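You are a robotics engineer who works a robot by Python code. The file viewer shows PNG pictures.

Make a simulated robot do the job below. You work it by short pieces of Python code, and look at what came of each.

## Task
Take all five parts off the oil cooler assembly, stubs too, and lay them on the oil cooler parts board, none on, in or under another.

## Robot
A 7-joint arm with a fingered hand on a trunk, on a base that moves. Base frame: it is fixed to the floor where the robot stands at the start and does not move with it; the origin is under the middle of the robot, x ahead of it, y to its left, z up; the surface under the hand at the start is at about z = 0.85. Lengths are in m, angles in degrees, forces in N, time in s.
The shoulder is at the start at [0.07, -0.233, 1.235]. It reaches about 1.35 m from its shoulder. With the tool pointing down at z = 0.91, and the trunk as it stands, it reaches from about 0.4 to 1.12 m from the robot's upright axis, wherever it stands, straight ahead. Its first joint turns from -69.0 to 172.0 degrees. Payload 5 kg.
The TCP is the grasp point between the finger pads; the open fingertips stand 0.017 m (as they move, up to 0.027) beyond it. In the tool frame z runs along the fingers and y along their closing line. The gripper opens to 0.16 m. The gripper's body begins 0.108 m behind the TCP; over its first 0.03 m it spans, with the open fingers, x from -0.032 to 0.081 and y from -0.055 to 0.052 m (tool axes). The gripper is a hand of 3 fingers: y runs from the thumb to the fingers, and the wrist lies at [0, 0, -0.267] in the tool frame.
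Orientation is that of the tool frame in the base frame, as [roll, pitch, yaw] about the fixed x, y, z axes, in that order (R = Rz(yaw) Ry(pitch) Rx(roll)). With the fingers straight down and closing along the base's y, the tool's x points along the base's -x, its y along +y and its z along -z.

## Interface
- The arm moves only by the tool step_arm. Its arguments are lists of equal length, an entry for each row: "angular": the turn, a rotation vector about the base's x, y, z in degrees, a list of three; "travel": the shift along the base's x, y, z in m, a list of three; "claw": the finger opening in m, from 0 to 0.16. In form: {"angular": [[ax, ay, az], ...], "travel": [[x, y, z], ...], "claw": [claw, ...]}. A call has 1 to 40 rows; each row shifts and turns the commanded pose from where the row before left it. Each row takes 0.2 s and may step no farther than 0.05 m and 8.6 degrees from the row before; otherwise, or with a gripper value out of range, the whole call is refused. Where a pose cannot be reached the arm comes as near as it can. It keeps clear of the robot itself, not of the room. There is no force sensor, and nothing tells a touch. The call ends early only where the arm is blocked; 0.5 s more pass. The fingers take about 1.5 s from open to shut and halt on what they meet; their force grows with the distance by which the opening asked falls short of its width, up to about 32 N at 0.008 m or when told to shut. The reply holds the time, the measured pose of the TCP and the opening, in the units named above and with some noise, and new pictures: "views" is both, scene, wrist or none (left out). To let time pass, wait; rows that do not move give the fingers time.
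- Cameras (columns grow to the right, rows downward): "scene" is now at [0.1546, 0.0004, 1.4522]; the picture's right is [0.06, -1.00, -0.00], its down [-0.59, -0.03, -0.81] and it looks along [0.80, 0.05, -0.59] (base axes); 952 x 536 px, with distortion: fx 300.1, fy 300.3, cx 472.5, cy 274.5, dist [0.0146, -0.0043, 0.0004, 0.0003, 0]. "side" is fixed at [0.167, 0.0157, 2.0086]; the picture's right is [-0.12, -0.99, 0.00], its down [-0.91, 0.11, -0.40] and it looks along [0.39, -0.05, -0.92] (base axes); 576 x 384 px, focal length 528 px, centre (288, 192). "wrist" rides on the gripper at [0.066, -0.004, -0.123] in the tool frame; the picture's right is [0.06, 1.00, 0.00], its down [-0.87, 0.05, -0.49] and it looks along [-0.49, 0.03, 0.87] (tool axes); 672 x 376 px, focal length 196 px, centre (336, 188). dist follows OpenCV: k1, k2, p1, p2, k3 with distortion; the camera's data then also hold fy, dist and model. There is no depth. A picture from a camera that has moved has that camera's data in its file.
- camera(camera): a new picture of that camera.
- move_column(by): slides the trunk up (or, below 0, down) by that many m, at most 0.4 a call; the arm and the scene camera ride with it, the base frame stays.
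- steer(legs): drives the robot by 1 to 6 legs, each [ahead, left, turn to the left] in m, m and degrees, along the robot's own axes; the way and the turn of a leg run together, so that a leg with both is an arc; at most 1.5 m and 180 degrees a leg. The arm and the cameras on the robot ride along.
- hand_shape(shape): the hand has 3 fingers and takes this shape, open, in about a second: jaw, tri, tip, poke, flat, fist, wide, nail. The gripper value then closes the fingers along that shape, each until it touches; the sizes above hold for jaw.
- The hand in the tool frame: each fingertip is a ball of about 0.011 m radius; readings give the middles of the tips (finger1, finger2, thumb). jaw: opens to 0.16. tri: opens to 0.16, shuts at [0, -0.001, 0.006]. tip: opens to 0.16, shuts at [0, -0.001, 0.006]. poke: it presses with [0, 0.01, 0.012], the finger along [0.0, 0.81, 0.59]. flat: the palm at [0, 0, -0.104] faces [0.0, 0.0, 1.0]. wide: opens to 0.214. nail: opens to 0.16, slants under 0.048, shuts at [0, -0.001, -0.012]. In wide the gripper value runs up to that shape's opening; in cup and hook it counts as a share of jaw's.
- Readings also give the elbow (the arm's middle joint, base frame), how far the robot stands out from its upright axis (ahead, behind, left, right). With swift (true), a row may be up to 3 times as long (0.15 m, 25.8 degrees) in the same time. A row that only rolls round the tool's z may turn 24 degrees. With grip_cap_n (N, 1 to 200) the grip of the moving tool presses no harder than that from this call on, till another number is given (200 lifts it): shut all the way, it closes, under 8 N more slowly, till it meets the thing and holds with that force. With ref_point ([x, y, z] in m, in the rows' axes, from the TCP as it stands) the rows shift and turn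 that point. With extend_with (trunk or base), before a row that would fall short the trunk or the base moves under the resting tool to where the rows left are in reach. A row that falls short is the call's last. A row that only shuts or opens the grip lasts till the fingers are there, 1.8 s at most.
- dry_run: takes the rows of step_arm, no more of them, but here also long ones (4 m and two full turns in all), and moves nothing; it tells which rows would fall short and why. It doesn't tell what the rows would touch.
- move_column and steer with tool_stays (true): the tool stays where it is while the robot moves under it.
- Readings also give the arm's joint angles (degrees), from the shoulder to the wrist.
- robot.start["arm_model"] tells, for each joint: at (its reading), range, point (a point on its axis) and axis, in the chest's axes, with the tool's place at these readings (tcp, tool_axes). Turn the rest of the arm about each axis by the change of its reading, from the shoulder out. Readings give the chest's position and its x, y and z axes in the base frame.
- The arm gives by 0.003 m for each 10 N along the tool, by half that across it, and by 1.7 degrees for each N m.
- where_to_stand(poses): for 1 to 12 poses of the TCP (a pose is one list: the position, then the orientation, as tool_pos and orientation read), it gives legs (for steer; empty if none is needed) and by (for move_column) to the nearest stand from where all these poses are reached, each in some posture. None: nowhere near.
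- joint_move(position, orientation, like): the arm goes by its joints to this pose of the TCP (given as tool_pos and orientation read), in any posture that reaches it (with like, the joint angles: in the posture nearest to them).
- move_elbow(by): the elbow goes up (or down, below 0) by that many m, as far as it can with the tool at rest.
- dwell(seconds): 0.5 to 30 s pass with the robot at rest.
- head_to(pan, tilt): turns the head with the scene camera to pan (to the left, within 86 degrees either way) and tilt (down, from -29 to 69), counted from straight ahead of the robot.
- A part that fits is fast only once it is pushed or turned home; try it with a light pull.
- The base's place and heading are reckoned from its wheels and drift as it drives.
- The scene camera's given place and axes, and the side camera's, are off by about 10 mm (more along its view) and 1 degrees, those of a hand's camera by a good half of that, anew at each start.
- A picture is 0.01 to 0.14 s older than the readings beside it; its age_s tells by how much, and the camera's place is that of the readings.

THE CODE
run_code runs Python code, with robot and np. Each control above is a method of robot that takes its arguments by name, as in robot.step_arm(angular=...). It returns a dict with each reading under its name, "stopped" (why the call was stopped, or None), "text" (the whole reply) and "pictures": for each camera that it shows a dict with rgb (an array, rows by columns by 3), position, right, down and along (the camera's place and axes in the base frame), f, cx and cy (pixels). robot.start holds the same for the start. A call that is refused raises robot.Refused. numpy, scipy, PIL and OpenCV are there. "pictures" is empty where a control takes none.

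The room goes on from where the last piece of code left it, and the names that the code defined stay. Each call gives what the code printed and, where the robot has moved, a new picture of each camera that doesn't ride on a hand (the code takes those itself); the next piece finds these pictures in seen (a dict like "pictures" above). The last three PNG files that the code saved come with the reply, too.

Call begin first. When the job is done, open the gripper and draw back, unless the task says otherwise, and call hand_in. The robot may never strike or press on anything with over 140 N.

Request:
begin()

```text
The code runs in /workdir/runs/start0.
clock: 0.0
tool_pos: [0.7086, -0.3314, 1.2633]
orientation: [180.0, 0.1, -180.0]
opening: 0.1601
shape: jaw
fingertips: [[0.0141, 0.0895, 0.007], [-0.0142, 0.0897, 0.0074], [0.0002, -0.0921, 0.0046]]
joint angles: [-25.2, 146.8, 36.7, 102.3, -72.6, 46.6, 51.1]
elbow: [0.3037, -0.5226, 1.6577]
trunk travel left (down, up): [-0.625, 0.315]
robot x, y, heading: [0.0008, 0.0002, -0.1]
stands out: [0.773, 0.28, 0.28, 0.629]
chest position: [0.0045, -0.0042, 1.2342]
chest axes: [[1.0, 0.0, -0.0036], [0.0, 1.0, 0.004], [0.0036, -0.004, 1.0]]
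head pan, tilt: [3.6, 36.1]
at 0 s; pictures: scene, side
```

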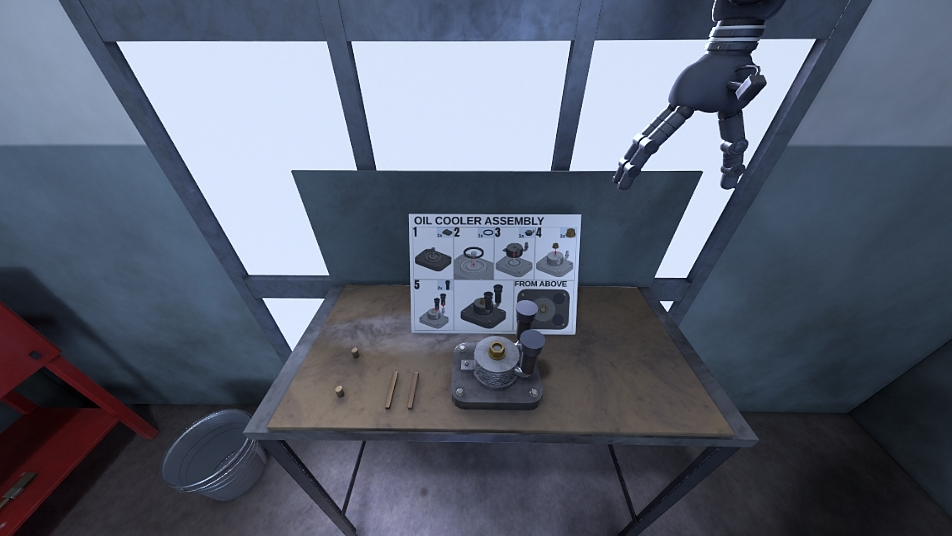

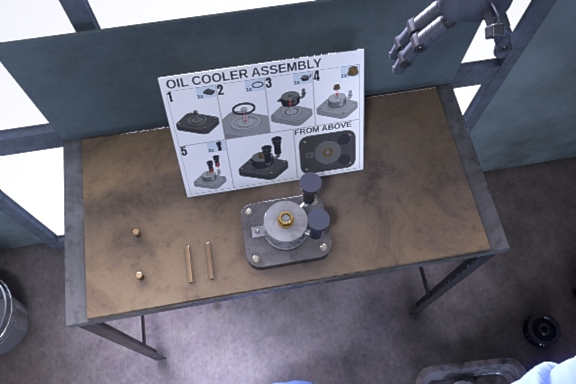

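```python
from PIL import Image
import cv2, json
st=robot.start
print({k:(v if k not in('pictures',) else list(v.keys())) for k,v in st.items()})
for k,p in st['pictures'].items():
    print(k,{a:b for a,b in p.items() if a!='rgb'})
def crop(p,x0,y0,x1,y1,s,name):
    im=Image.fromarray(p['rgb'] if isinstance(p,dict) else p).crop((x0,y0,x1,y1))
    im=im.resize((int(im.width*s),int(im.height*s)),Image.LANCZOS); im.save(name); return im
crop(st['pictures']['scene'],400,205,600,420,5,'a.png')
crop(st['pictures']['side'],100,40,400,300,4,'b.png')
```

```text
{'stopped': None, 'text': 'clock: 0.0\ntool_pos: [0.7086, -0.3314, 1.2633]\norientation: [180.0, 0.1, -180.0]\nopening: 0.1601\nshape: jaw\nfingertips: [[0.0141, 0.0895, 0.007], [-0.0142, 0.0897, 0.0074], [0.0002, -0.0921, 0.0046]]\njoint angles: [-25.2, 146.8, 36.7, 102.3, -72.6, 46.6, 51.1]\nelbow: [0.3037, -0.5226, 1.6577]\ntrunk travel left (down, up): [-0.625, 0.315]\nrobot x, y, heading: [0.0008, 0.0002, -0.1]\nstands out: [0.773, 0.28, 0.28, 0.629]\nchest position: [0.0045, -0.0042, 1.2342]\nchest axes: [[1.0, 0.0, -0.0036], [0.0, 1.0, 0.004], [0.0036, -0.004, 1.0]]\nhead pan, tilt: [3.6, 36.1]', 'clock': 0.0, 'tool_pos': [0.7086, -0.3314, 1.2633], 'orientation': [180.0, 0.1, -180.0], 'opening': 0.1601, 'shape': 'jaw', 'fingertips': [[0.0141, 0.0895, 0.007], [-0.0142, 0.0897, 0.0074], [0.0002, -0.0921, 0.0046]], 'joint angles': [-25.2, 146.8, 36.7, 102.3, -72.6, 46.6, 51.1], 'elbow': [0.3037, -0.5226, 1.6577], 'trunk travel left (down, up)': [-0.625, 0.315], 'robot x, y, heading': [0.0008, 0.0002, -0.1], 'stands out': [0.773, 0.28, 0.28, 0.629], 'chest position': [0.0045, -0.0042, 1.2342], 'chest axes': [[1.0, 0.0, -0.0036], [0.0, 1.0, 0.004], [0.0036, -0.004, 1.0]], 'head pan, tilt': [3.6, 36.1], 'pictures': ['scene',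 'wrist', 'side'], 'arm_model': {'at': [-25.23, 146.77, 36.69, 102.26, -72.61, 46.61, 51.07], 'range': [[-66.0, 170.0], [-23.0, 147.0], [-147.0, 147.0], [2.0, 144.0], [-84.0, 84.0], [-115.0, 115.0], [-172.0, 172.0]], 'point': [[0.0656, -0.1403, 0.0013], [0.0656, -0.2282, 0.0017], [0.1252, -0.32, 0.1298], [0.2969, -0.5154, 0.4269], [0.6436, -0.2753, 0.3676], [0.6972, -0.3188, 0.3036], [0.6976, -0.3192, 0.2486]], 'axis': [[0.0, -1.0, 0.004], [-0.9061, 0.0017, 0.4231], [0.3539, -0.545, 0.7601], [-0.3555, 0.6733, 0.6482], [0.5295, -0.4264, 0.7333], [0.6287, 0.7777, -0.0018], [0.0064, -0.0074, -1.0]], 'slides': [False, False, False, False, False, False, False], 'tcp': [0.6989, -0.3208, 0.0369], 'tool_axes': [[-1.0, 0.0004, -0.0064], [0.0004, 1.0, -0.0074], [0.0064, -0.0074, -1.0]]}}
scene {'position': array([1.5460e-01, 4.0000e-04, 1.4522e+00]), 'right': array([ 0.063 , -0.998 , -0.0043]), 'down': array([-0.591 , -0.0339, -0.8059]), 'along': array([ 0.8042,  0.0533, -0.592 ]), 'f': 300.1, 'cx': 472.5, 'cy': 274.5, 'fy': 300.3, 'dist': array([ 0.0146, -0.0043,  0.0004,  0.0003,  0.    ]), 'model': 'radial', 'age_s': 0.033}
wrist {'position': array([ 0.6412, -0.3347,  1.3856]), 'right': array([-6.190e-02,  9.981e-01,  9.000e-04]), 'down': array([0.8689, 0.0535, 0.492 ]), 'along': array([ 0.491 ,  0.0313, -0.8706]), 'f': 196.5, 'cx': 336.0, 'cy': 188.0, 'age_s': 0.034}
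side {'position': array([0.167 , 0.0157, 2.0086]), 'right': array([-0.1202, -0.9927,  0.    ]), 'down': array([-0.9117,  0.1104, -0.3957]), 'along': array([ 0.3928, -0.0476, -0.9184]), 'f': 527.5, 'cx': 288.0, 'cy': 192.0, 'age_s': 0.037}
at 0 s; pictures: a.png, b.png
```

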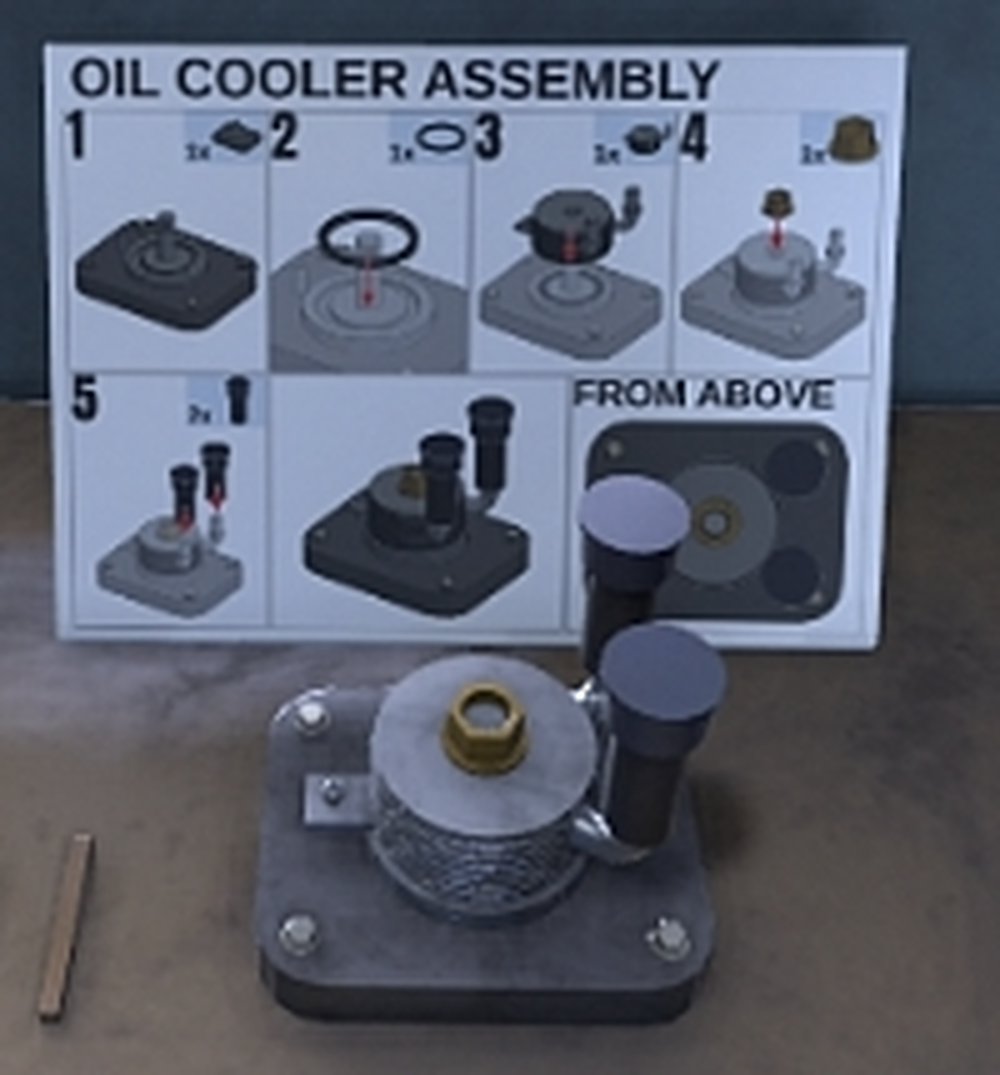

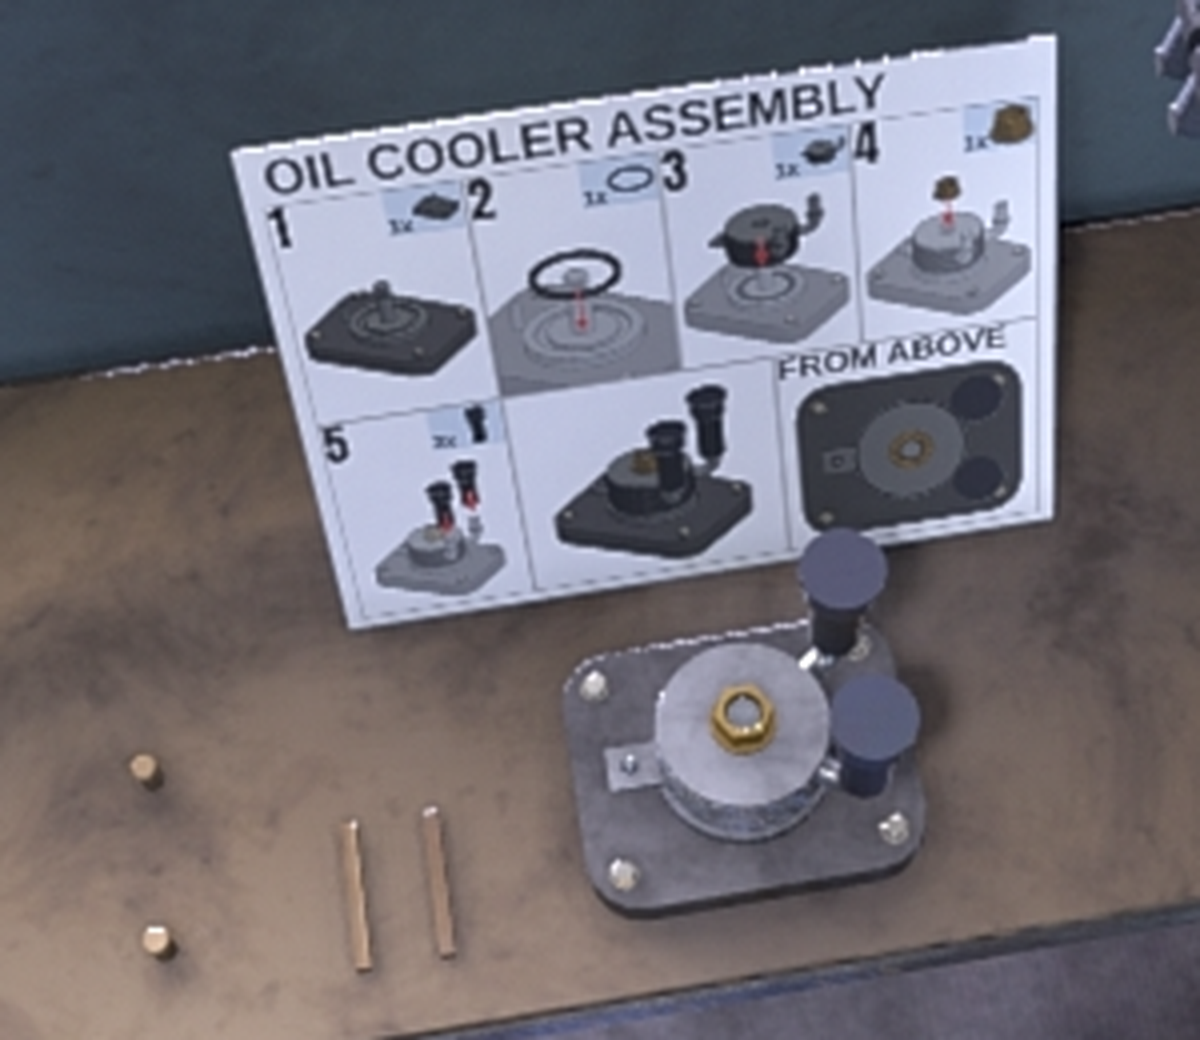

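```python
from scipy.spatial.transform import Rotation as Rot
import time
np.set_printoptions(precision=4,suppress=True)
def ray(p,u,v):
    f=p['f']; fy=p.get('fy',f)
    if 'dist' in p:
        K=np.array([[f,0,p['cx']],[0,fy,p['cy']],[0,0,1]])
        x,y=cv2.undistortPoints(np.array([[[u,v]]],float),K,np.array(p['dist'],float))[0,0]
    else: x=(u-p['cx'])/f; y=(v-p['cy'])/fy
    d=np.array(p['along'])+x*np.array(p['right'])+y*np.array(p['down'])
    return np.array(p['position']),d/np.linalg.norm(d)
def onz(p,u,v,z):
    o,d=ray(p,u,v); return o+d*(z-o[2])/d[2]
def proj(p,X):
    X=np.atleast_2d(X)-np.array(p['position'])
    c=np.stack([X@p['right'],X@p['down'],X@p['along']],1)
    f=p['f']; fy=p.get('fy',f)
    K=np.array([[f,0,p['cx']],[0,fy,p['cy']],[0,0,1]])
    return cv2.projectPoints(c,np.zeros(3),np.zeros(3),K,np.array(p.get('dist',np.zeros(5)),float))[0][:,0]
def tri(obs):
    A=np.zeros((3,3));b=np.zeros(3);rs=[]
    for p,u,v in obs:
        o,d=ray(p,u,v);M=np.eye(3)-np.outer(d,d);A+=M;b+=M@o;rs.append((o,M))
    X=np.linalg.solve(A,b); return X,[round(float(np.linalg.norm(M@(X-o))),4) for o,M in rs]
S0=st['pictures']['scene'];D0=st['pictures']['side']
for n,a,b in [('nut',(497,347),(286,218)),('stub near',(532.6,339.4),(319,219.5)),('stub far',(527,307.5),(310.5,182)),('peg1',(354.5,349.5),(136,231.5)),('peg2',(339,389),(139.5,274)),('bolt nl',(459.5,391.5),(256,258.5)),('bolt nr',(534,392),(323.5,247)),('rail1 near',(388,407),(191,281)),('corner nl',(267,429),(86,316)),('corner nr',(735,436),(490,249))]:
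    print(n,tri([(S0,*a),(D0,*b)]))
r=robot.head_to(pan=55,tilt=35); Image.fromarray(r['pictures']['scene']['rgb']).save('a.png')
r=robot.head_to(pan=-60,tilt=35); Image.fromarray(r['pictures']['scene']['rgb']).save('b.png')
r=robot.head_to(pan=0,tilt=45)
Image.fromarray(st['pictures']['wrist']['rgb']).save('c.png')
```

```text
nut (array([ 0.5444, -0.0233,  0.9924]), [0.0026, 0.0026])
stub near (array([ 0.5109, -0.0825,  1.0554]), [0.0035, 0.0035])
stub far (array([ 0.5906, -0.0783,  1.0564]), [0.0023, 0.0023])
peg1 (array([0.5825, 0.2983, 0.9154]), [0.0023, 0.0023])
peg2 (array([0.4875, 0.2936, 0.9102]), [0.0017, 0.0017])
bolt nl (array([0.4839, 0.0468, 0.9316]), [0.0016, 0.0016])
bolt nr (array([ 0.4944, -0.0975,  0.9259]), [0.0029, 0.0029])
rail1 near (array([0.4612, 0.1873, 0.901 ]), [0.0013, 0.0013])
corner nl (array([0.422 , 0.4191, 0.8673]), [0.002, 0.002])
corner nr (array([ 0.4656, -0.478 ,  0.8628]), [0.0033, 0.0033])
at 6 s; pictures: scene, side, a.png, b.png, c.png
```

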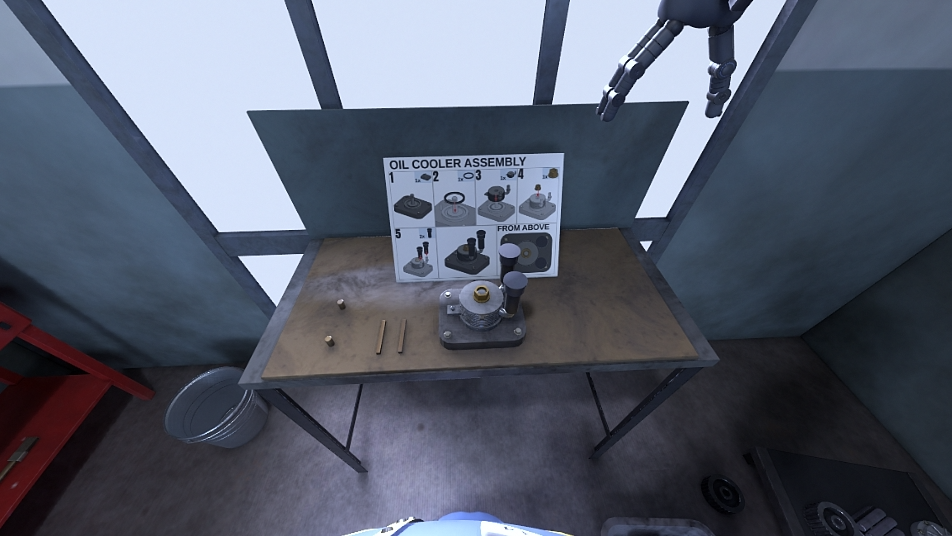

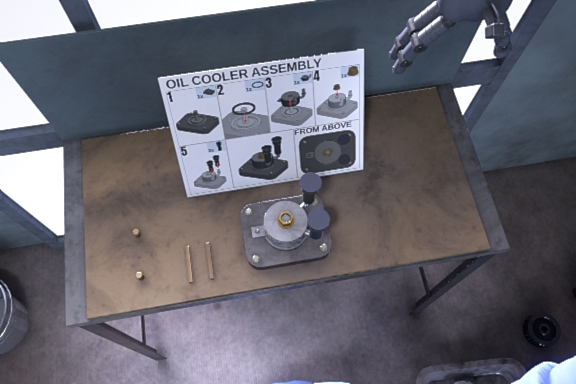

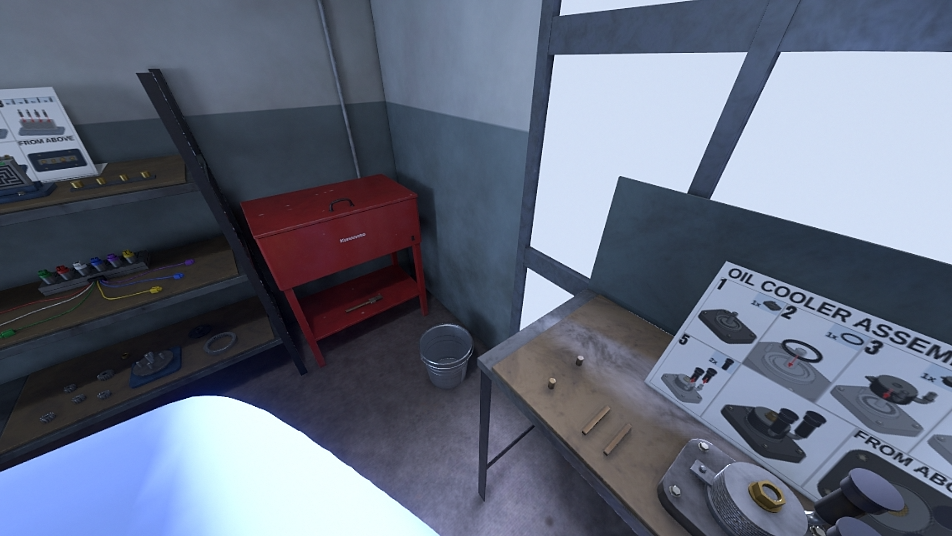

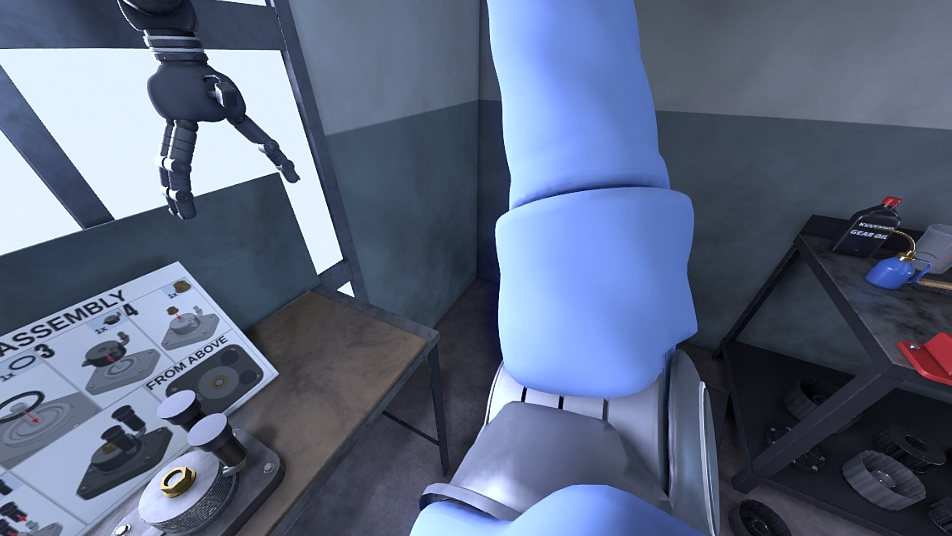

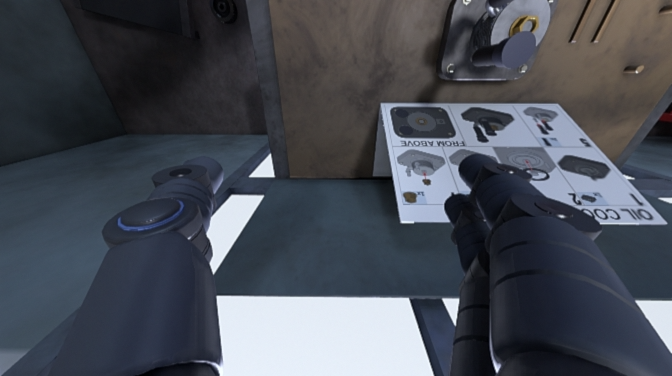

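```python
last=dict(st)
def Rof(r): return Rot.from_euler('xyz',r['orientation'],degrees=True)
def Rdown(yaw=0,tx=0,ty=0):
    # yaw 0: tool x = -X, y=+Y
    return Rot.from_euler('z',yaw,degrees=True)*Rot.from_euler('y',ty,degrees=True)*Rot.from_euler('x',tx,degrees=True)*Rot.from_euler('xyz',[180,0,180],degrees=True)
cmd={'p':np.array(st['tool_pos']),'R':Rof(st),'g':0.16}
def show(r):
    print('t',r['clock'],'pos',r['tool_pos'],'ori',r['orientation'],'open',r['opening'],'J',r['joint angles'],'stop',r['stopped'])
def sync(r=None):
    r=r or last
    cmd['p']=np.array(r['tool_pos']);cmd['R']=Rof(r)
def rows(p,R,g,step,astep,p0=None,R0=None,g0=None):
    p0=cmd['p'] if p0 is None else p0; R0=cmd['R'] if R0 is None else R0; g0=cmd['g'] if g0 is None else g0
    d=np.array(p)-p0; rv=(R*R0.inv()).as_rotvec(degrees=True)
    n=max(1,int(np.ceil(max(np.linalg.norm(d)/step,np.linalg.norm(rv)/astep)-1e-9)))
    return [list(map(float,rv/n))]*n,[list(map(float,d/n))]*n,[float(g)]*n
def go(p=None,R=None,g=None,step=0.03,astep=7,views=None,quiet=False,**kw):
    global last
    p=cmd['p'] if p is None else np.array(p,float); R=cmd['R'] if R is None else R; g=cmd['g'] if g is None else g
    A,T,C=rows(p,R,g,step,astep)
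    for i in range(0,len(A),40):
        k=dict(kw)
        if views and i+40>=len(A): k['views']=views
        r=robot.step_arm(angular=A[i:i+40],travel=T[i:i+40],claw=C[i:i+40],**k); last=r
        if r['stopped']: break
    cmd['g']=g
    if r['stopped']:
        print('STOPPED',r['text']); sync(r)
    else: cmd['p']=p;cmd['R']=R
    if not quiet: show(r)
    return r
def dry(p,R):
    A,T,C=rows(p,R,cmd['g'],0.1,20)
    r=robot.dry_run(angular=A,travel=T,claw=C); print(r['text']); return r
def cam(n='wrist',name=None,s=2):
    p=robot.camera(camera=n)['pictures'][n]
    if name:
        im=Image.fromarray(p['rgb']); im.resize((int(im.width*s),int(im.height*s)),Image.LANCZOS).save(name)
    return p
dry([0.55,-0.03,1.2],Rdown(0))
```

```text
would fall short: row 4 (row 4: joint 2, 5 at its end (1 is at the shoulder); short by 0.077 m and 1.0 degrees; another posture of the arm reaches the last pose; with extend_with the robot looks for a place from which the rows are in reach)
fingertips at the last pose, as now bent (base frame): [[0.533, 0.061, 1.194], [0.563, 0.061, 1.194], [0.548, -0.121, 1.196]]
at 6 s; pictures: scene, side
```

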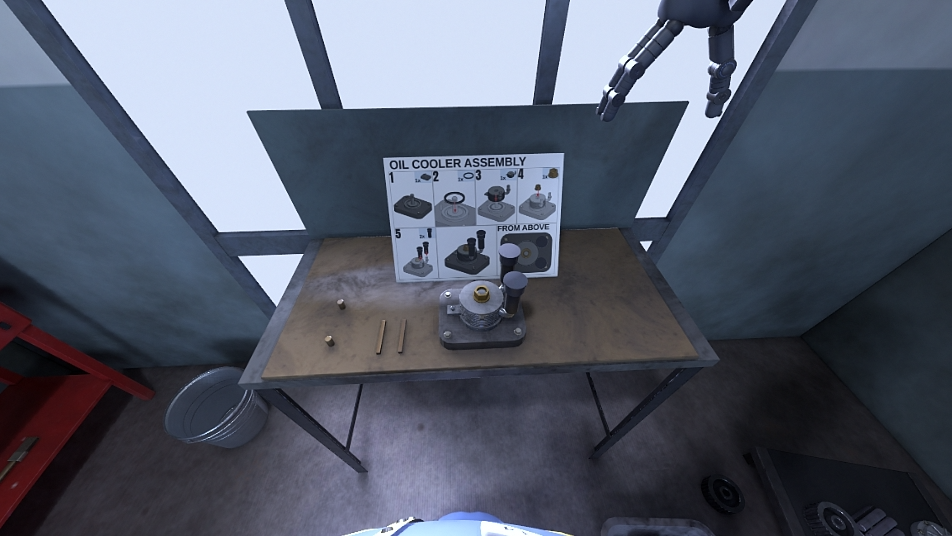

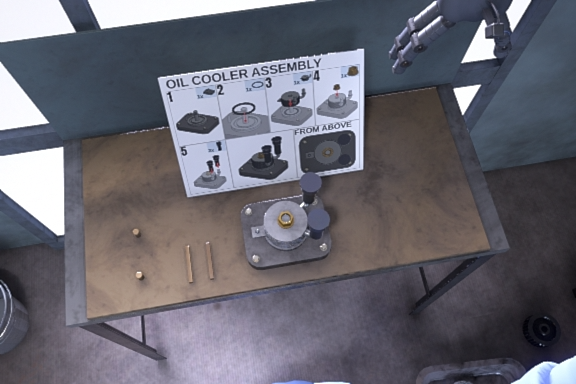

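```python
AM=st['arm_model']; q0=np.array(AM['at']); PT=np.array(AM['point']); AX=np.array(AM['axis']); AX/=np.linalg.norm(AX,axis=1)[:,None]
RG=np.array(AM['range']); TC=np.array(AM['tcp']); TA=np.array(AM['tool_axes']).T
def rodr(a,t):
    K=np.array([[0,-a[2],a[1]],[a[2],0,-a[0]],[-a[1],a[0],0]]); return np.eye(3)+np.sin(t)*K+(1-np.cos(t))*K@K
def fk(q,full=False):
    R=np.eye(3);t=np.zeros(3);ps=[];ax=[]
    for i in range(7):
        ps.append(R@PT[i]+t);ax.append(R@AX[i])
        Ri=rodr(AX[i],np.radians(q[i]-q0[i])); t=R@(PT[i]-Ri@PT[i])+t; R=R@Ri
    if full: return R@TC+t,R@TA,np.array(ps),np.array(ax)
    return R@TC+t,R@TA
from scipy.optimize import least_squares
mid=RG.mean(1);half=(RG[:,1]-RG[:,0])/2
def ik(p,R,qi,w=0.02):
    def f(q):
        a,B=fk(q); m=(q-mid)/half
        return np.r_[(a-p)*10,Rot.from_matrix(B@R.T).as_rotvec()*2,w*m**3]
    s=least_squares(f,np.clip(qi,RG[:,0]+.1,RG[:,1]-.1),bounds=(RG[:,0],RG[:,1]),x_scale=50,max_nfev=60)
    return s.x,np.linalg.norm(s.fun[:6]),np.min(np.minimum(s.x-RG[:,0],RG[:,1]-s.x))
Rd=Rdown(0).as_matrix()
t0=time.time()
for cx,cy,cz in [(0,0,1.234),(0,0,1.4),(0,0,1.54),(-0.15,0.2,1.234),(-0.15,0.2,1.4),(-0.15,0.2,1.54),(-0.15,0,1.4),(-0.15,0,1.54),(0,0.2,1.54)]:
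    out=[]
    for P in [(0.55,-0.05,1.2),(0.55,-0.03,0.9),(0.5,0.3,0.9),(0.5,0.3,1.15),(0.55,-0.28,0.9)]:
        q,e,m=ik(np.array(P)-[cx,cy,cz],Rd,q0)
        out.append((round(e,3),round(m)))
        if P==(0.55,-0.03,0.9): qq=q.round()
    print((cx,cy,cz),out,qq)
print(time.time()-t0)
```

```text
(0, 0, 1.234) [(np.float64(0.122), 0), (np.float64(0.395), 0), (np.float64(2.42), 0), (np.float64(1.963), 0), (np.float64(0.0), 11)] [-66. 147.  64. 132. -58.   6.  97.]
(0, 0, 1.4) [(np.float64(0.118), 0), (np.float64(0.965), 0), (np.float64(3.12), 0), (np.float64(2.187), 0), (np.float64(0.0), 1)] [-66. 147.  39. 131. -30.  -6.  84.]
(0, 0, 1.54) [(np.float64(0.307), 0), (np.float64(1.837), 0), (np.float64(3.918), 0), (np.float64(2.622), 0), (np.float64(0.692), 0)] [-66. 147.  25. 129. -14.  -8.  74.]
(-0.15, 0.2, 1.234) [(np.float64(0.0), 0), (np.float64(0.0), 2), (np.float64(1.176), 0), (np.float64(0.923), 0), (np.float64(0.0), 15)] [-57. 145.  44. 114. -57.  15.  72.]
(-0.15, 0.2, 1.4) [(np.float64(0.0), 4), (np.float64(0.208), 0), (np.float64(1.825), 0), (np.float64(1.007), 0), (np.float64(0.0), 4)] [-66. 147.  34. 112. -39.   4.  71.]
(-0.15, 0.2, 1.54) [(np.float64(0.0), 4), (np.float64(1.102), 0), (np.float64(2.676), 0), (np.float64(1.346), 0), (np.float64(0.483), 0)] [-66. 147.  18. 113. -16.  -2.  66.]
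(-0.15, 0, 1.4) [(np.float64(0.288), 0), (np.float64(1.144), 0), (np.float64(3.195), 0), (np.float64(2.261), 0), (np.float64(0.021), 0)] [-66. 147.  39. 119. -28.  -0.  77.]
(-0.15, 0, 1.54) [(np.float64(0.471), 0), (np.float64(2.015), 0), (np.float64(3.991), 0), (np.float64(2.697), 0), (np.float64(0.924), 0)] [-66. 147.  28. 119. -14.  -4.  72.]
(0, 0.2, 1.54) [(np.float64(0.0), 9), (np.float64(0.883), 0), (np.float64(2.589), 0), (np.float64(1.265), 0), (np.float64(0.171), 0)] [-66. 147.  14. 125. -15.  -9.  68.]
3.4525039196014404
at 6 s; pictures: none, as the robot has not moved
```

```python
rng=np.random.default_rng(0)
def allik(P,R,c,n=14):
    sols=[]
    for i in range(n):
        q,e,m=ik(np.array(P)-c,R,mid+half*rng.uniform(-.8,.8,7))
        if e<0.01 and not any(np.abs(q-s[0]).max()<15 for s in sols): sols.append((q,m))
    return sols
for c in [(0,0,1.234),(0,0,1.45),(-0.15,0.2,1.234),(-0.15,0.2,1.45),(0,0.25,1.3)]:
    print(c)
    for P in [(0.55,-0.03,1.0),(0.5,0.3,0.9)]:
        for q,m in allik(P,Rd,np.array(c)):
            print('  ',P,q.round(),round(m),'elbow',(fk(q,True)[2][3]+c).round(2))
```

```text
(0, 0, 1.234)
   (0.55, -0.03, 1.0) [ 125.   24. -115.  129.  -63.   19.  103.] 15 elbow [ 0.5  -0.43  1.53]
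   (0.5, 0.3, 0.9) [ 113.  -11. -108.  106.  -62.   16.  118.] 12 elbow [ 0.57 -0.08  1.44]
(0, 0, 1.45)
   (0.55, -0.03, 1.0) [ 103.   22. -120.  125.  -63.   -3.   99.] 19 elbow [ 0.59 -0.4   1.56]
   (0.5, 0.3, 0.9) [  90.  -12. -114.   97.  -66.   -3.  109.] 11 elbow [ 0.61 -0.07  1.43]
(-0.15, 0.2, 1.234)
   (0.55, -0.03, 1.0) [-49. 144.  46. 114. -61.  23.  71.] 3 elbow [ 0.29 -0.33  1.53]
   (0.55, -0.03, 1.0) [ 126.   39. -126.  113.  -69.   21.   70.] 15 elbow [ 0.3  -0.36  1.49]
   (0.5, 0.3, 0.9) [ 113.    9. -117.  108.  -61.   15.   98.] 23 elbow [ 0.44 -0.08  1.44]
(-0.15, 0.2, 1.45)
   (0.55, -0.03, 1.0) [ 102.   41. -120.  110.  -66.    2.   67.] 18 elbow [ 0.36 -0.37  1.53]
   (0.55, -0.03, 1.0) [-66. 147.  41. 111. -50.   7.  72.] 0 elbow [ 0.37 -0.31  1.63]
   (0.5, 0.3, 0.9) [  92.    8. -117.  100.  -63.   -2.   90.] 21 elbow [ 0.48 -0.08  1.46]
(0, 0.25, 1.3)
   (0.55, -0.03, 1.0) [-44. 136.  37. 134. -57.  11.  78.] 10 elbow [ 0.38 -0.35  1.58]
   (0.55, -0.03, 1.0) [ 123.   52. -124.  134.  -71.   10.   77.] 10 elbow [ 0.38 -0.4   1.49]
   (0.5, 0.3, 0.9) [ 109.   12. -117.  128.  -61.    1.  112.] 16 elbow [ 0.6  -0.06  1.47]
at 6 s; pictures: none, as the robot has not moved
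```

```python
r=robot.head_to(pan=86,tilt=55); Image.fromarray(r['pictures']['scene']['rgb']).save('a.png')
r=robot.head_to(pan=86,tilt=15); Image.fromarray(r['pictures']['scene']['rgb']).save('b.png')
r=robot.head_to(pan=-86,tilt=30); Image.fromarray(r['pictures']['scene']['rgb']).save('c.png')
r=robot.head_to(pan=0,tilt=45)
```

```text
at 14 s; pictures: scene, side, a.png, b.png, c.png
```

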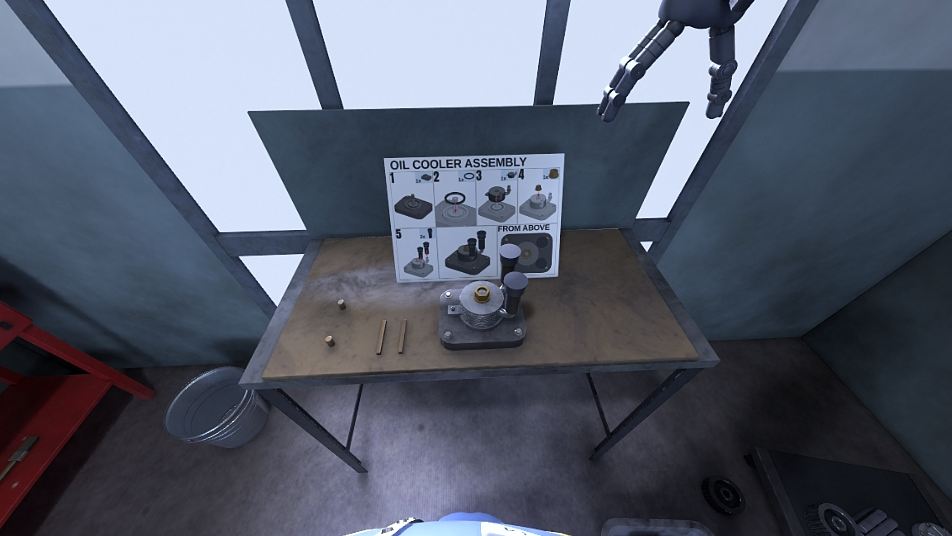

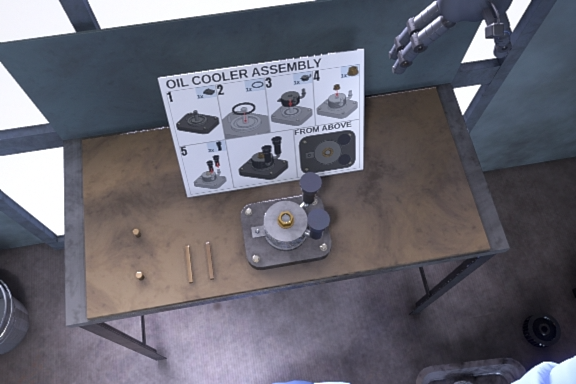

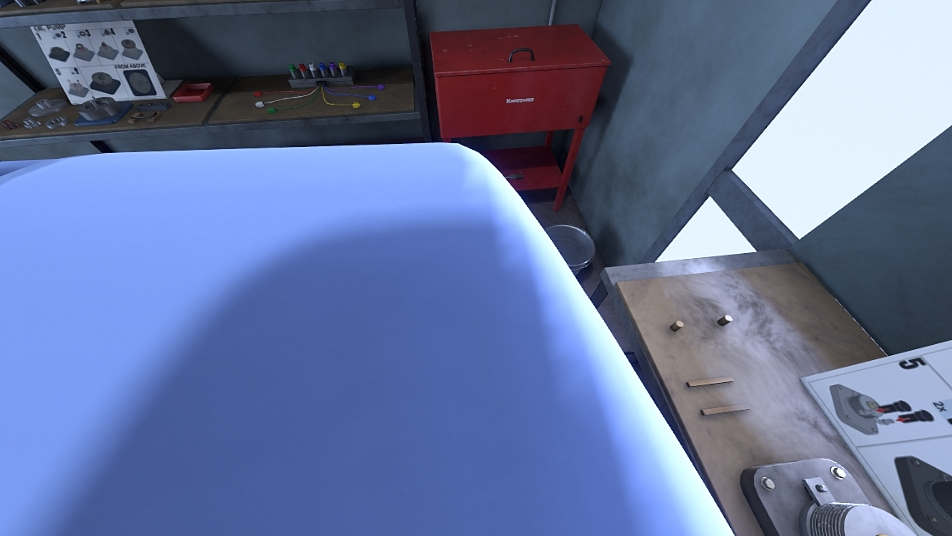

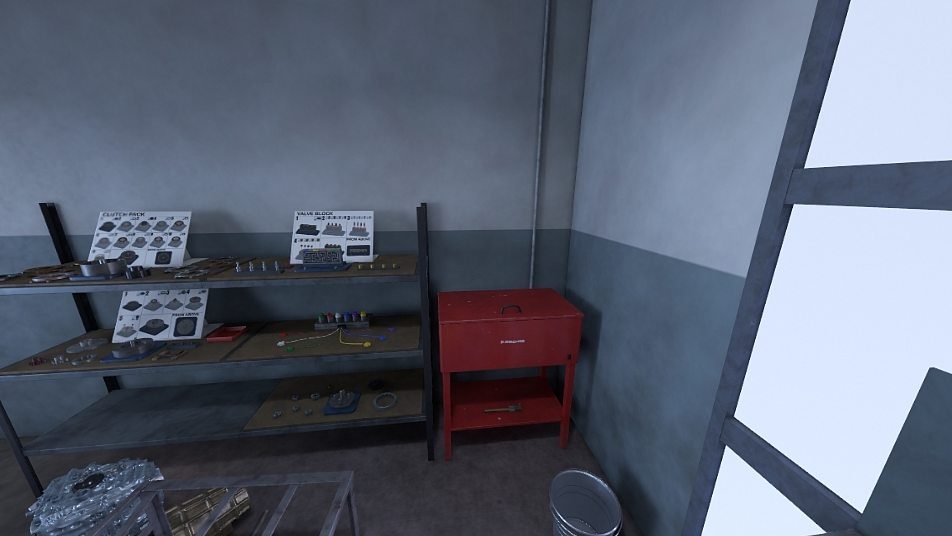

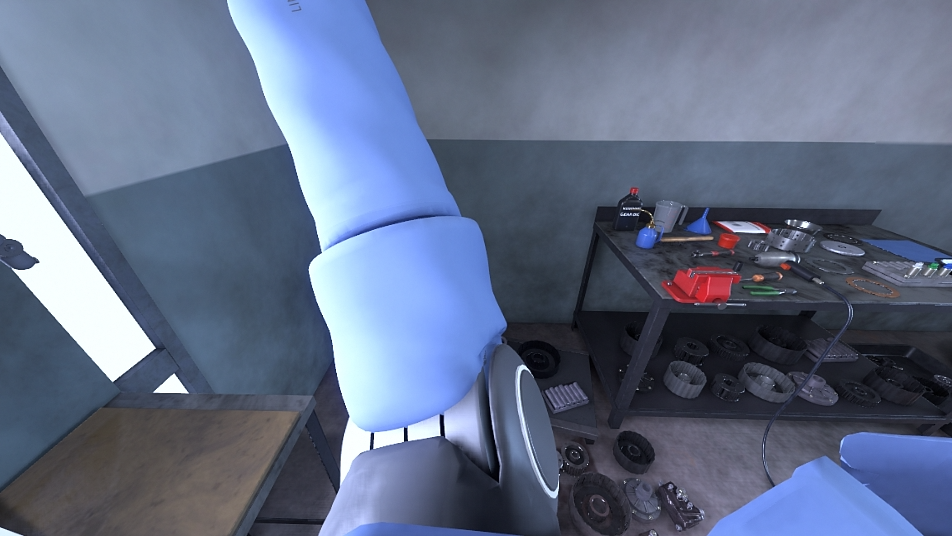

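```python
qB=np.array([110,20,-118,122,-63,5,100.])
for cz in (1.234,1.33,1.42,1.5):
    c=np.array([0.0045,-0.004,cz]);out=[]
    for P in [(0.5,-0.05,1.25),(0.5,-0.08,1.15),(0.55,-0.03,0.98),(0.48,0.3,0.95),(0.48,0.3,1.2),(0.5,0.16,0.88),(0.55,-0.3,0.88),(0.55,-0.3,1.15),(0.65,0.3,0.88),(0.43,-0.02,1.1)]:
        q,e,m=ik(np.array(P)-c,Rd,qB); out.append((round(float(e),2),round(m)))
    print(cz,out)
```

```text
1.234 [(0.0, 17), (0.0, 11), (0.0, 14), (0.0, 12), (0.0, 17), (0.0, 23), (0.0, 11), (0.0, 7), (0.0, 13), (0.0, 4)]
1.33 [(0.0, 12), (0.0, 7), (0.0, 15), (0.0, 10), (0.0, 15), (0.0, 22), (0.0, 14), (0.0, 9), (0.0, 12), (0.0, 1)]
1.42 [(0.0, 9), (0.0, 6), (0.0, 18), (0.0, 10), (0.0, 13), (0.0, 21), (0.0, 17), (0.0, 10), (0.0, 12), (0.0, 2)]
1.5 [(0.0, 7), (0.0, 7), (0.0, 21), (0.0, 10), (0.0, 12), (0.0, 20), (0.0, 19), (0.0, 11), (0.0, 12), (0.0, 4)]
at 14 s; pictures: none, as the robot has not moved
```

```python
dry([0.6,-0.33,1.32],Rdown(0))
CH=np.array(st['chest position'])
q,e,m=ik(np.array([0.58,-0.25,1.32])-CH,Rd,qB);print(q,e,m)
for s in np.linspace(0,1,9):
    a,B,ps,_=fk(q0+(q-q0)*s,True); print((a+CH).round(2),(ps[3]+CH).round(2),B[:,2].round(2))
```

```text
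every row is in reach
fingertips at the last pose, as now bent (base frame): [[0.583, -0.238, 1.314], [0.613, -0.238, 1.314], [0.598, -0.42, 1.316]]
[ 161.6101   36.3957 -132.1826  114.9989  -77.2273   51.4572   63.0411] 0.00023407364030419867 6.772686551501337
[ 0.7  -0.32  1.27] [ 0.3  -0.52  1.66] [ 0.01 -0.01 -1.  ]
[ 0.61 -0.53  1.33] [ 0.12 -0.63  1.63] [ 0.16  0.13 -0.98]
[ 0.54 -0.62  1.28] [ 0.   -0.72  1.5 ] [ 0.27  0.35 -0.9 ]
[ 0.53 -0.6   1.2 ] [-0.   -0.78  1.36] [ 0.29  0.59 -0.75]
[ 0.58 -0.5   1.16] [ 0.09 -0.79  1.26] [ 0.17  0.76 -0.63]
[ 0.62 -0.36  1.17] [ 0.22 -0.77  1.26] [-0.02  0.78 -0.63]
[ 0.62 -0.25  1.21] [ 0.32 -0.72  1.36] [-0.16  0.63 -0.76]
[ 0.6  -0.21  1.25] [ 0.34 -0.64  1.52] [-0.14  0.34 -0.93]
[ 0.58 -0.25  1.32] [ 0.24 -0.54  1.67] [ 0.  0. -1.]
at 14 s; pictures: scene, side
```

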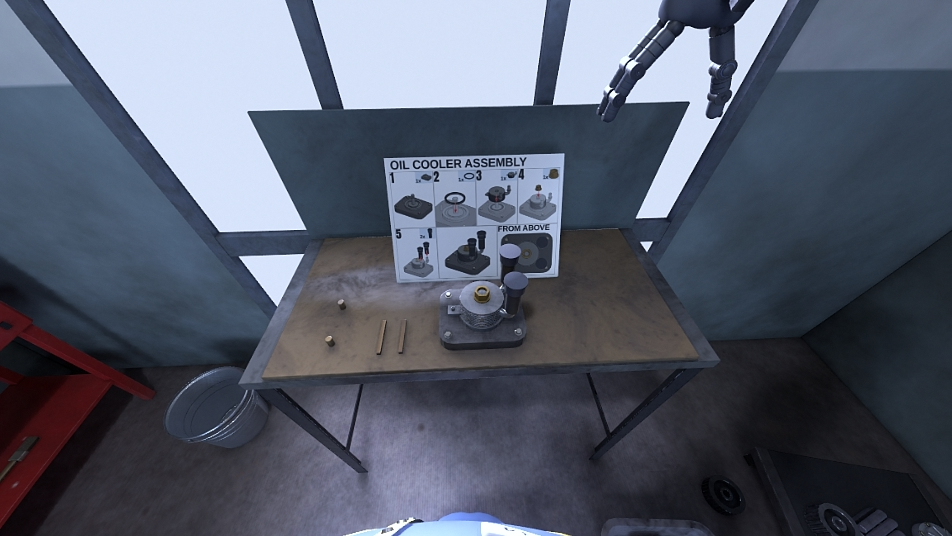

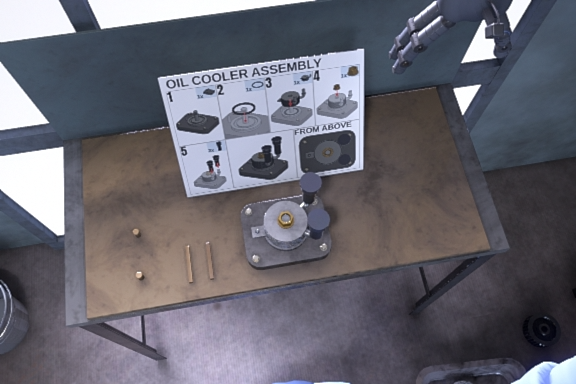

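```python
go([0.62,-0.33,1.31],Rdown(0))
q,e,m=ik(np.array([0.56,-0.12,1.28])-CH,Rd,qB);print(q,e,m)
try:
    r=robot.joint_move(position=[0.56,-0.12,1.28],orientation=[180,0,180],like=[float(x) for x in q]); last=r; print(r['text']); sync(r); cmd['R']=Rdown(0)
except robot.Refused as ex: print('refused',ex)
```

```text
t 16.1 pos [0.6166, -0.3278, 1.3119] ori [179.9, 0.0, -180.0] open 0.1601 J [-15.7, 143.9, 37.5, 110.5, -76.4, 50.6, 53.1] stop None
[ 152.6634   31.2792 -118.5024  119.5343  -70.8953   49.0187   83.1348] 0.00015282274751120815 13.104667368994058
refused it found no way there; nothing moved
at 16 s; pictures: scene, side
```

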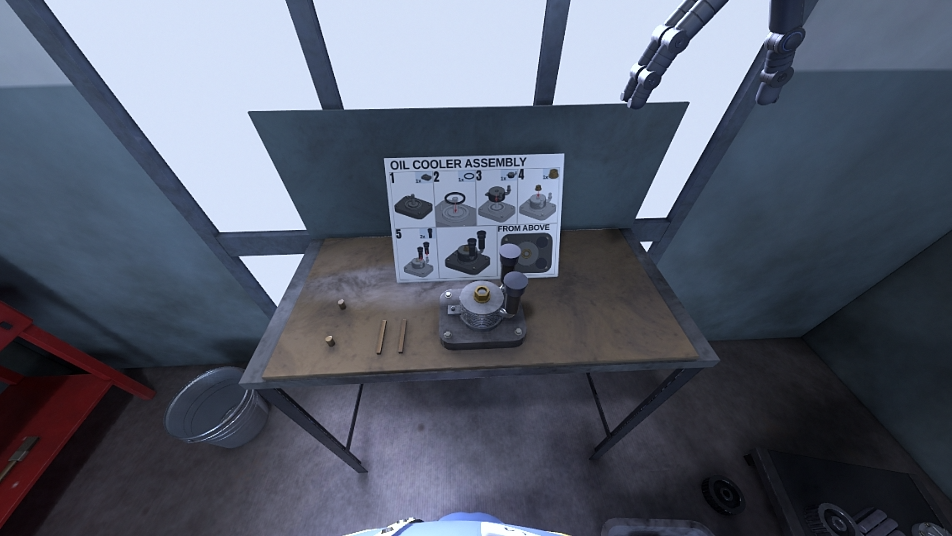

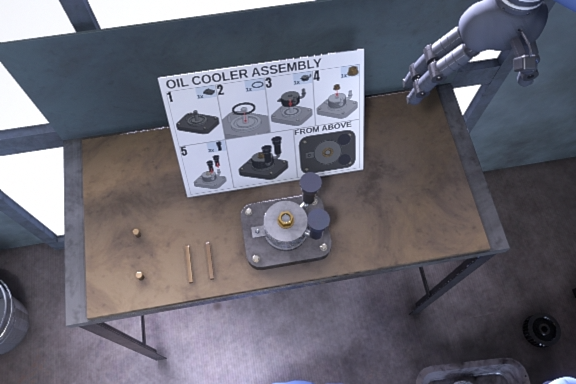

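```python
qA=np.array(last['joint angles'])
res=[]
for P1 in [(0.62,-0.33,1.31),(0.6,-0.5,1.3),(0.55,-0.6,1.3),(0.55,-0.7,1.3),(0.6,-0.6,1.2)]:
    qa,ea,ma=ik(np.array(P1)-CH,Rd,qA)
    for P2 in [(0.58,-0.2,1.2),(0.58,-0.35,1.15),(0.58,-0.5,1.15),(0.6,-0.6,1.15),(0.6,-0.35,1.05)]:
        qb,eb,mb=ik(np.array(P2)-CH,Rd,qB)
        pts=np.array([fk(qa+(qb-qa)*s)[0]+CH for s in np.linspace(0,1,15)])
        a=np.array(P1);b=np.array(P2);t=np.clip((pts-a)@(b-a)/((b-a)@(b-a)),0,1)
        dev=np.linalg.norm(pts-(a+t[:,None]*(b-a)),axis=1).max()
        print(P1,P2,round(ea,3),round(eb,3),'dev',round(dev,2),'sink',round(min(a[2],b[2])-pts[:,2].min(),2),qa.round(),qb.round())
```

```text
(0.62, -0.33, 1.31) (0.58, -0.2, 1.2) 0.0 0.0 dev 0.27 sink 0.06 [-14. 146.  32. 110. -71.  52.  53.] [ 148.   39. -123.  124.  -72.   40.   78.]
(0.62, -0.33, 1.31) (0.58, -0.35, 1.15) 0.0 0.0 dev 0.28 sink 0.06 [-14. 146.  32. 110. -71.  52.  53.] [ 150.   52. -133.  124.  -79.   33.   62.]
(0.62, -0.33, 1.31) (0.58, -0.5, 1.15) 0.0 0.098 dev 0.21 sink 0.09 [-14. 146.  32. 110. -71.  52.  53.] [ 160.   60. -147.  117.  -84.   29.   43.]
(0.62, -0.33, 1.31) (0.6, -0.6, 1.15) 0.0 0.545 dev 0.19 sink 0.11 [-14. 146.  32. 110. -71.  52.  53.] [ 159.   67. -147.  108.  -84.   23.   32.]
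(0.62, -0.33, 1.31) (0.6, -0.35, 1.05) 0.0 0.0 dev 0.29 sink 0.04 [-14. 146.  32. 110. -71.  52.  53.] [ 138.   54. -130.  125.  -76.   22.   64.]
(0.6, -0.5, 1.3) (0.58, -0.2, 1.2) 0.0 0.0 dev 0.2 sink 0.1 [ -6. 143.  12. 106. -71.  50.  35.] [ 148.   39. -123.  124.  -72.   40.   78.]
(0.6, -0.5, 1.3) (0.58, -0.35, 1.15) 0.0 0.0 dev 0.25 sink 0.1 [ -6. 143.  12. 106. -71.  50.  35.] [ 150.   52. -133.  124.  -79.   33.   62.]
(0.6, -0.5, 1.3) (0.58, -0.5, 1.15) 0.0 0.098 dev 0.24 sink 0.13 [ -6. 143.  12. 106. -71.  50.  35.] [ 160.   60. -147.  117.  -84.   29.   43.]
(0.6, -0.5, 1.3) (0.6, -0.6, 1.15) 0.0 0.545 dev 0.21 sink 0.15 [ -6. 143.  12. 106. -71.  50.  35.] [ 159.   67. -147.  108.  -84.   23.   32.]
(0.6, -0.5, 1.3) (0.6, -0.35, 1.05) 0.0 0.0 dev 0.26 sink 0.06 [ -6. 143.  12. 106. -71.  50.  35.] [ 138.   54. -130.  125.  -76.   22.   64.]
(0.55, -0.6, 1.3) (0.58, -0.2, 1.2) 0.0 0.0 dev 0.2 sink 0.13 [  1. 143.  -1. 105. -72.  50.  23.] [ 148.   39. -123.  124.  -72.   40.   78.]
(0.55, -0.6, 1.3) (0.58, -0.35, 1.15) 0.0 0.0 dev 0.23 sink 0.12 [  1. 143.  -1. 105. -72.  50.  23.] [ 150.   52. -133.  124.  -79.   33.   62.]
(0.55, -0.6, 1.3) (0.58, -0.5, 1.15) 0.0 0.098 dev 0.25 sink 0.15 [  1. 143.  -1. 105. -72.  50.  23.] [ 160.   60. -147.  117.  -84.   29.   43.]
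(0.55, -0.6, 1.3) (0.6, -0.6, 1.15) 0.0 0.545 dev 0.24 sink 0.17 [  1. 143.  -1. 105. -72.  50.  23.] [ 159.   67. -147.  108.  -84.   23.   32.]
(0.55, -0.6, 1.3) (0.6, -0.35, 1.05) 0.0 0.0 dev 0.24 sink 0.08 [  1. 143.  -1. 105. -72.  50.  23.] [ 138.   54. -130.  125.  -76.   22.   64.]
(0.55, -0.7, 1.3) (0.58, -0.2, 1.2) 0.0 0.0 dev 0.24 sink 0.17 [ -2. 143. -10.  96. -71.  52.  11.] [ 148.   39. -123.  124.  -72.   40.   78.]
(0.55, -0.7, 1.3) (0.58, -0.35, 1.15) 0.0 0.0 dev 0.26 sink 0.16 [ -2. 143. -10.  96. -71.  52.  11.] [ 150.   52. -133.  124.  -79.   33.   62.]
(0.55, -0.7, 1.3) (0.58, -0.5, 1.15) 0.0 0.098 dev 0.28 sink 0.18 [ -2. 143. -10.  96. -71.  52.  11.] [ 160.   60. -147.  117.  -84.   29.   43.]
(0.55, -0.7, 1.3) (0.6, -0.6, 1.15) 0.0 0.545 dev 0.29 sink 0.2 [ -2. 143. -10.  96. -71.  52.  11.] [ 159.   67. -147.  108.  -84.   23.   32.]
(0.55, -0.7, 1.3) (0.6, -0.35, 1.05) 0.0 0.0 dev 0.27 sink 0.11 [ -2. 143. -10.  96. -71.  52.  11.] [ 138.   54. -130.  125.  -76.   22.   64.]
(0.6, -0.6, 1.2) (0.58, -0.2, 1.2) 0.0 0.0 dev 0.17 sink 0.16 [ -8. 137.   3. 106. -67.  42.  30.] [ 148.   39. -123.  124.  -72.   40.   78.]
(0.6, -0.6, 1.2) (0.58, -0.35, 1.15) 0.0 0.0 dev 0.2 sink 0.15 [ -8. 137.   3. 106. -67.  42.  30.] [ 150.   52. -133.  124.  -79.   33.   62.]
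(0.6, -0.6, 1.2) (0.58, -0.5, 1.15) 0.0 0.098 dev 0.23 sink 0.17 [ -8. 137.   3. 106. -67.  42.  30.] [ 160.   60. -147.  117.  -84.   29.   43.]
(0.6, -0.6, 1.2) (0.6, -0.6, 1.15) 0.0 0.545 dev 0.22 sink 0.18 [ -8. 137.   3. 106. -67.  42.  30.] [ 159.   67. -147.  108.  -84.   23.   32.]
(0.6, -0.6, 1.2) (0.6, -0.35, 1.05) 0.0 0.0 dev 0.21 sink 0.1 [ -8. 137.   3. 106. -67.  42.  30.] [ 138.   54. -130.  125.  -76.   22.   64.]
at 16 s; pictures: none, as the robot has not moved
```

```python
def chest(r):
    return np.array(r['chest position']),np.array(r['chest axes']).T
qb,e,m=ik(np.array([0.56,-0.15,1.28])-CH,Rd,qB)
c,A=chest(last)
for s in np.linspace(0,1,13):
    a,B,ps,_=fk(qA+(qb-qA)*s,True); print((A@a+c).round(2),(A@ps[3]+c).round(2),B[:,2].round(2))
for s in (0.25,0.5,0.75,1.0):
    q=qA+(qb-qA)*s; a,B=fk(q); c,A=chest(last)
    try:
        r=robot.joint_move(position=[float(x) for x in A@a+c],orientation=[float(x) for x in Rot.from_matrix(A@B).as_euler('xyz',degrees=True)],like=[float(x) for x in q]); last=r; show(r); sync(r)
    except robot.Refused as ex: print('refused',s,ex); break
    if r['stopped']: break
```

```text
[ 0.61 -0.32  1.32] [ 0.22 -0.55  1.68] [ 0.   -0.01 -1.  ]
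[ 0.57 -0.43  1.34] [ 0.11 -0.62  1.64] [ 0.11  0.11 -0.99]
[ 0.53 -0.51  1.33] [ 0.03 -0.69  1.57] [ 0.19  0.26 -0.95]
[ 0.51 -0.55  1.29] [-0.01 -0.74  1.47] [ 0.25  0.41 -0.87]
[ 0.51 -0.54  1.25] [-0.01 -0.77  1.38] [ 0.26  0.57 -0.78]
[ 0.53 -0.49  1.21] [ 0.04 -0.79  1.3 ] [ 0.22  0.69 -0.69]
[ 0.56 -0.42  1.2 ] [ 0.11 -0.79  1.25] [ 0.13  0.77 -0.63]
[ 0.58 -0.34  1.2 ] [ 0.2  -0.78  1.24] [ 0.01  0.79 -0.62]
[ 0.59 -0.25  1.22] [ 0.29 -0.75  1.28] [-0.1   0.74 -0.67]
[ 0.58 -0.18  1.23] [ 0.35 -0.71  1.35] [-0.17  0.62 -0.77]
[ 0.57 -0.14  1.24] [ 0.38 -0.65  1.45] [-0.17  0.45 -0.88]
[ 0.56 -0.13  1.25] [ 0.36 -0.59  1.56] [-0.11  0.23 -0.97]
[ 0.56 -0.15  1.28] [ 0.3  -0.52  1.66] [ 0.  0. -1.]
t 20.7 pos [0.5075, -0.5474, 1.289] ori [150.8, 1.3, 152.1] open 0.1602 J [26.7, 116.3, -0.9, 113.6, -75.6, 50.3, 60.8] stop None
t 24.3 pos [0.5587, -0.425, 1.1986] ori [128.9, -8.6, 163.9] open 0.1602 J [67.7, 89.2, -39.7, 116.4, -73.4, 49.8, 68.1] stop None
t 28.4 pos [0.5798, -0.1835, 1.2349] ori [140.1, -8.1, -173.9] open 0.1602 J [112.1, 61.2, -80.8, 118.3, -72.9, 49.6, 74.2] stop None
t 32.1 pos [0.5585, -0.153, 1.2772] ori [179.4, -0.3, -179.7] open 0.1602 J [151.6, 34.8, -116.5, 120.3, -75.6, 48.3, 79.8] stop None
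at 32 s; pictures: scene, side
```

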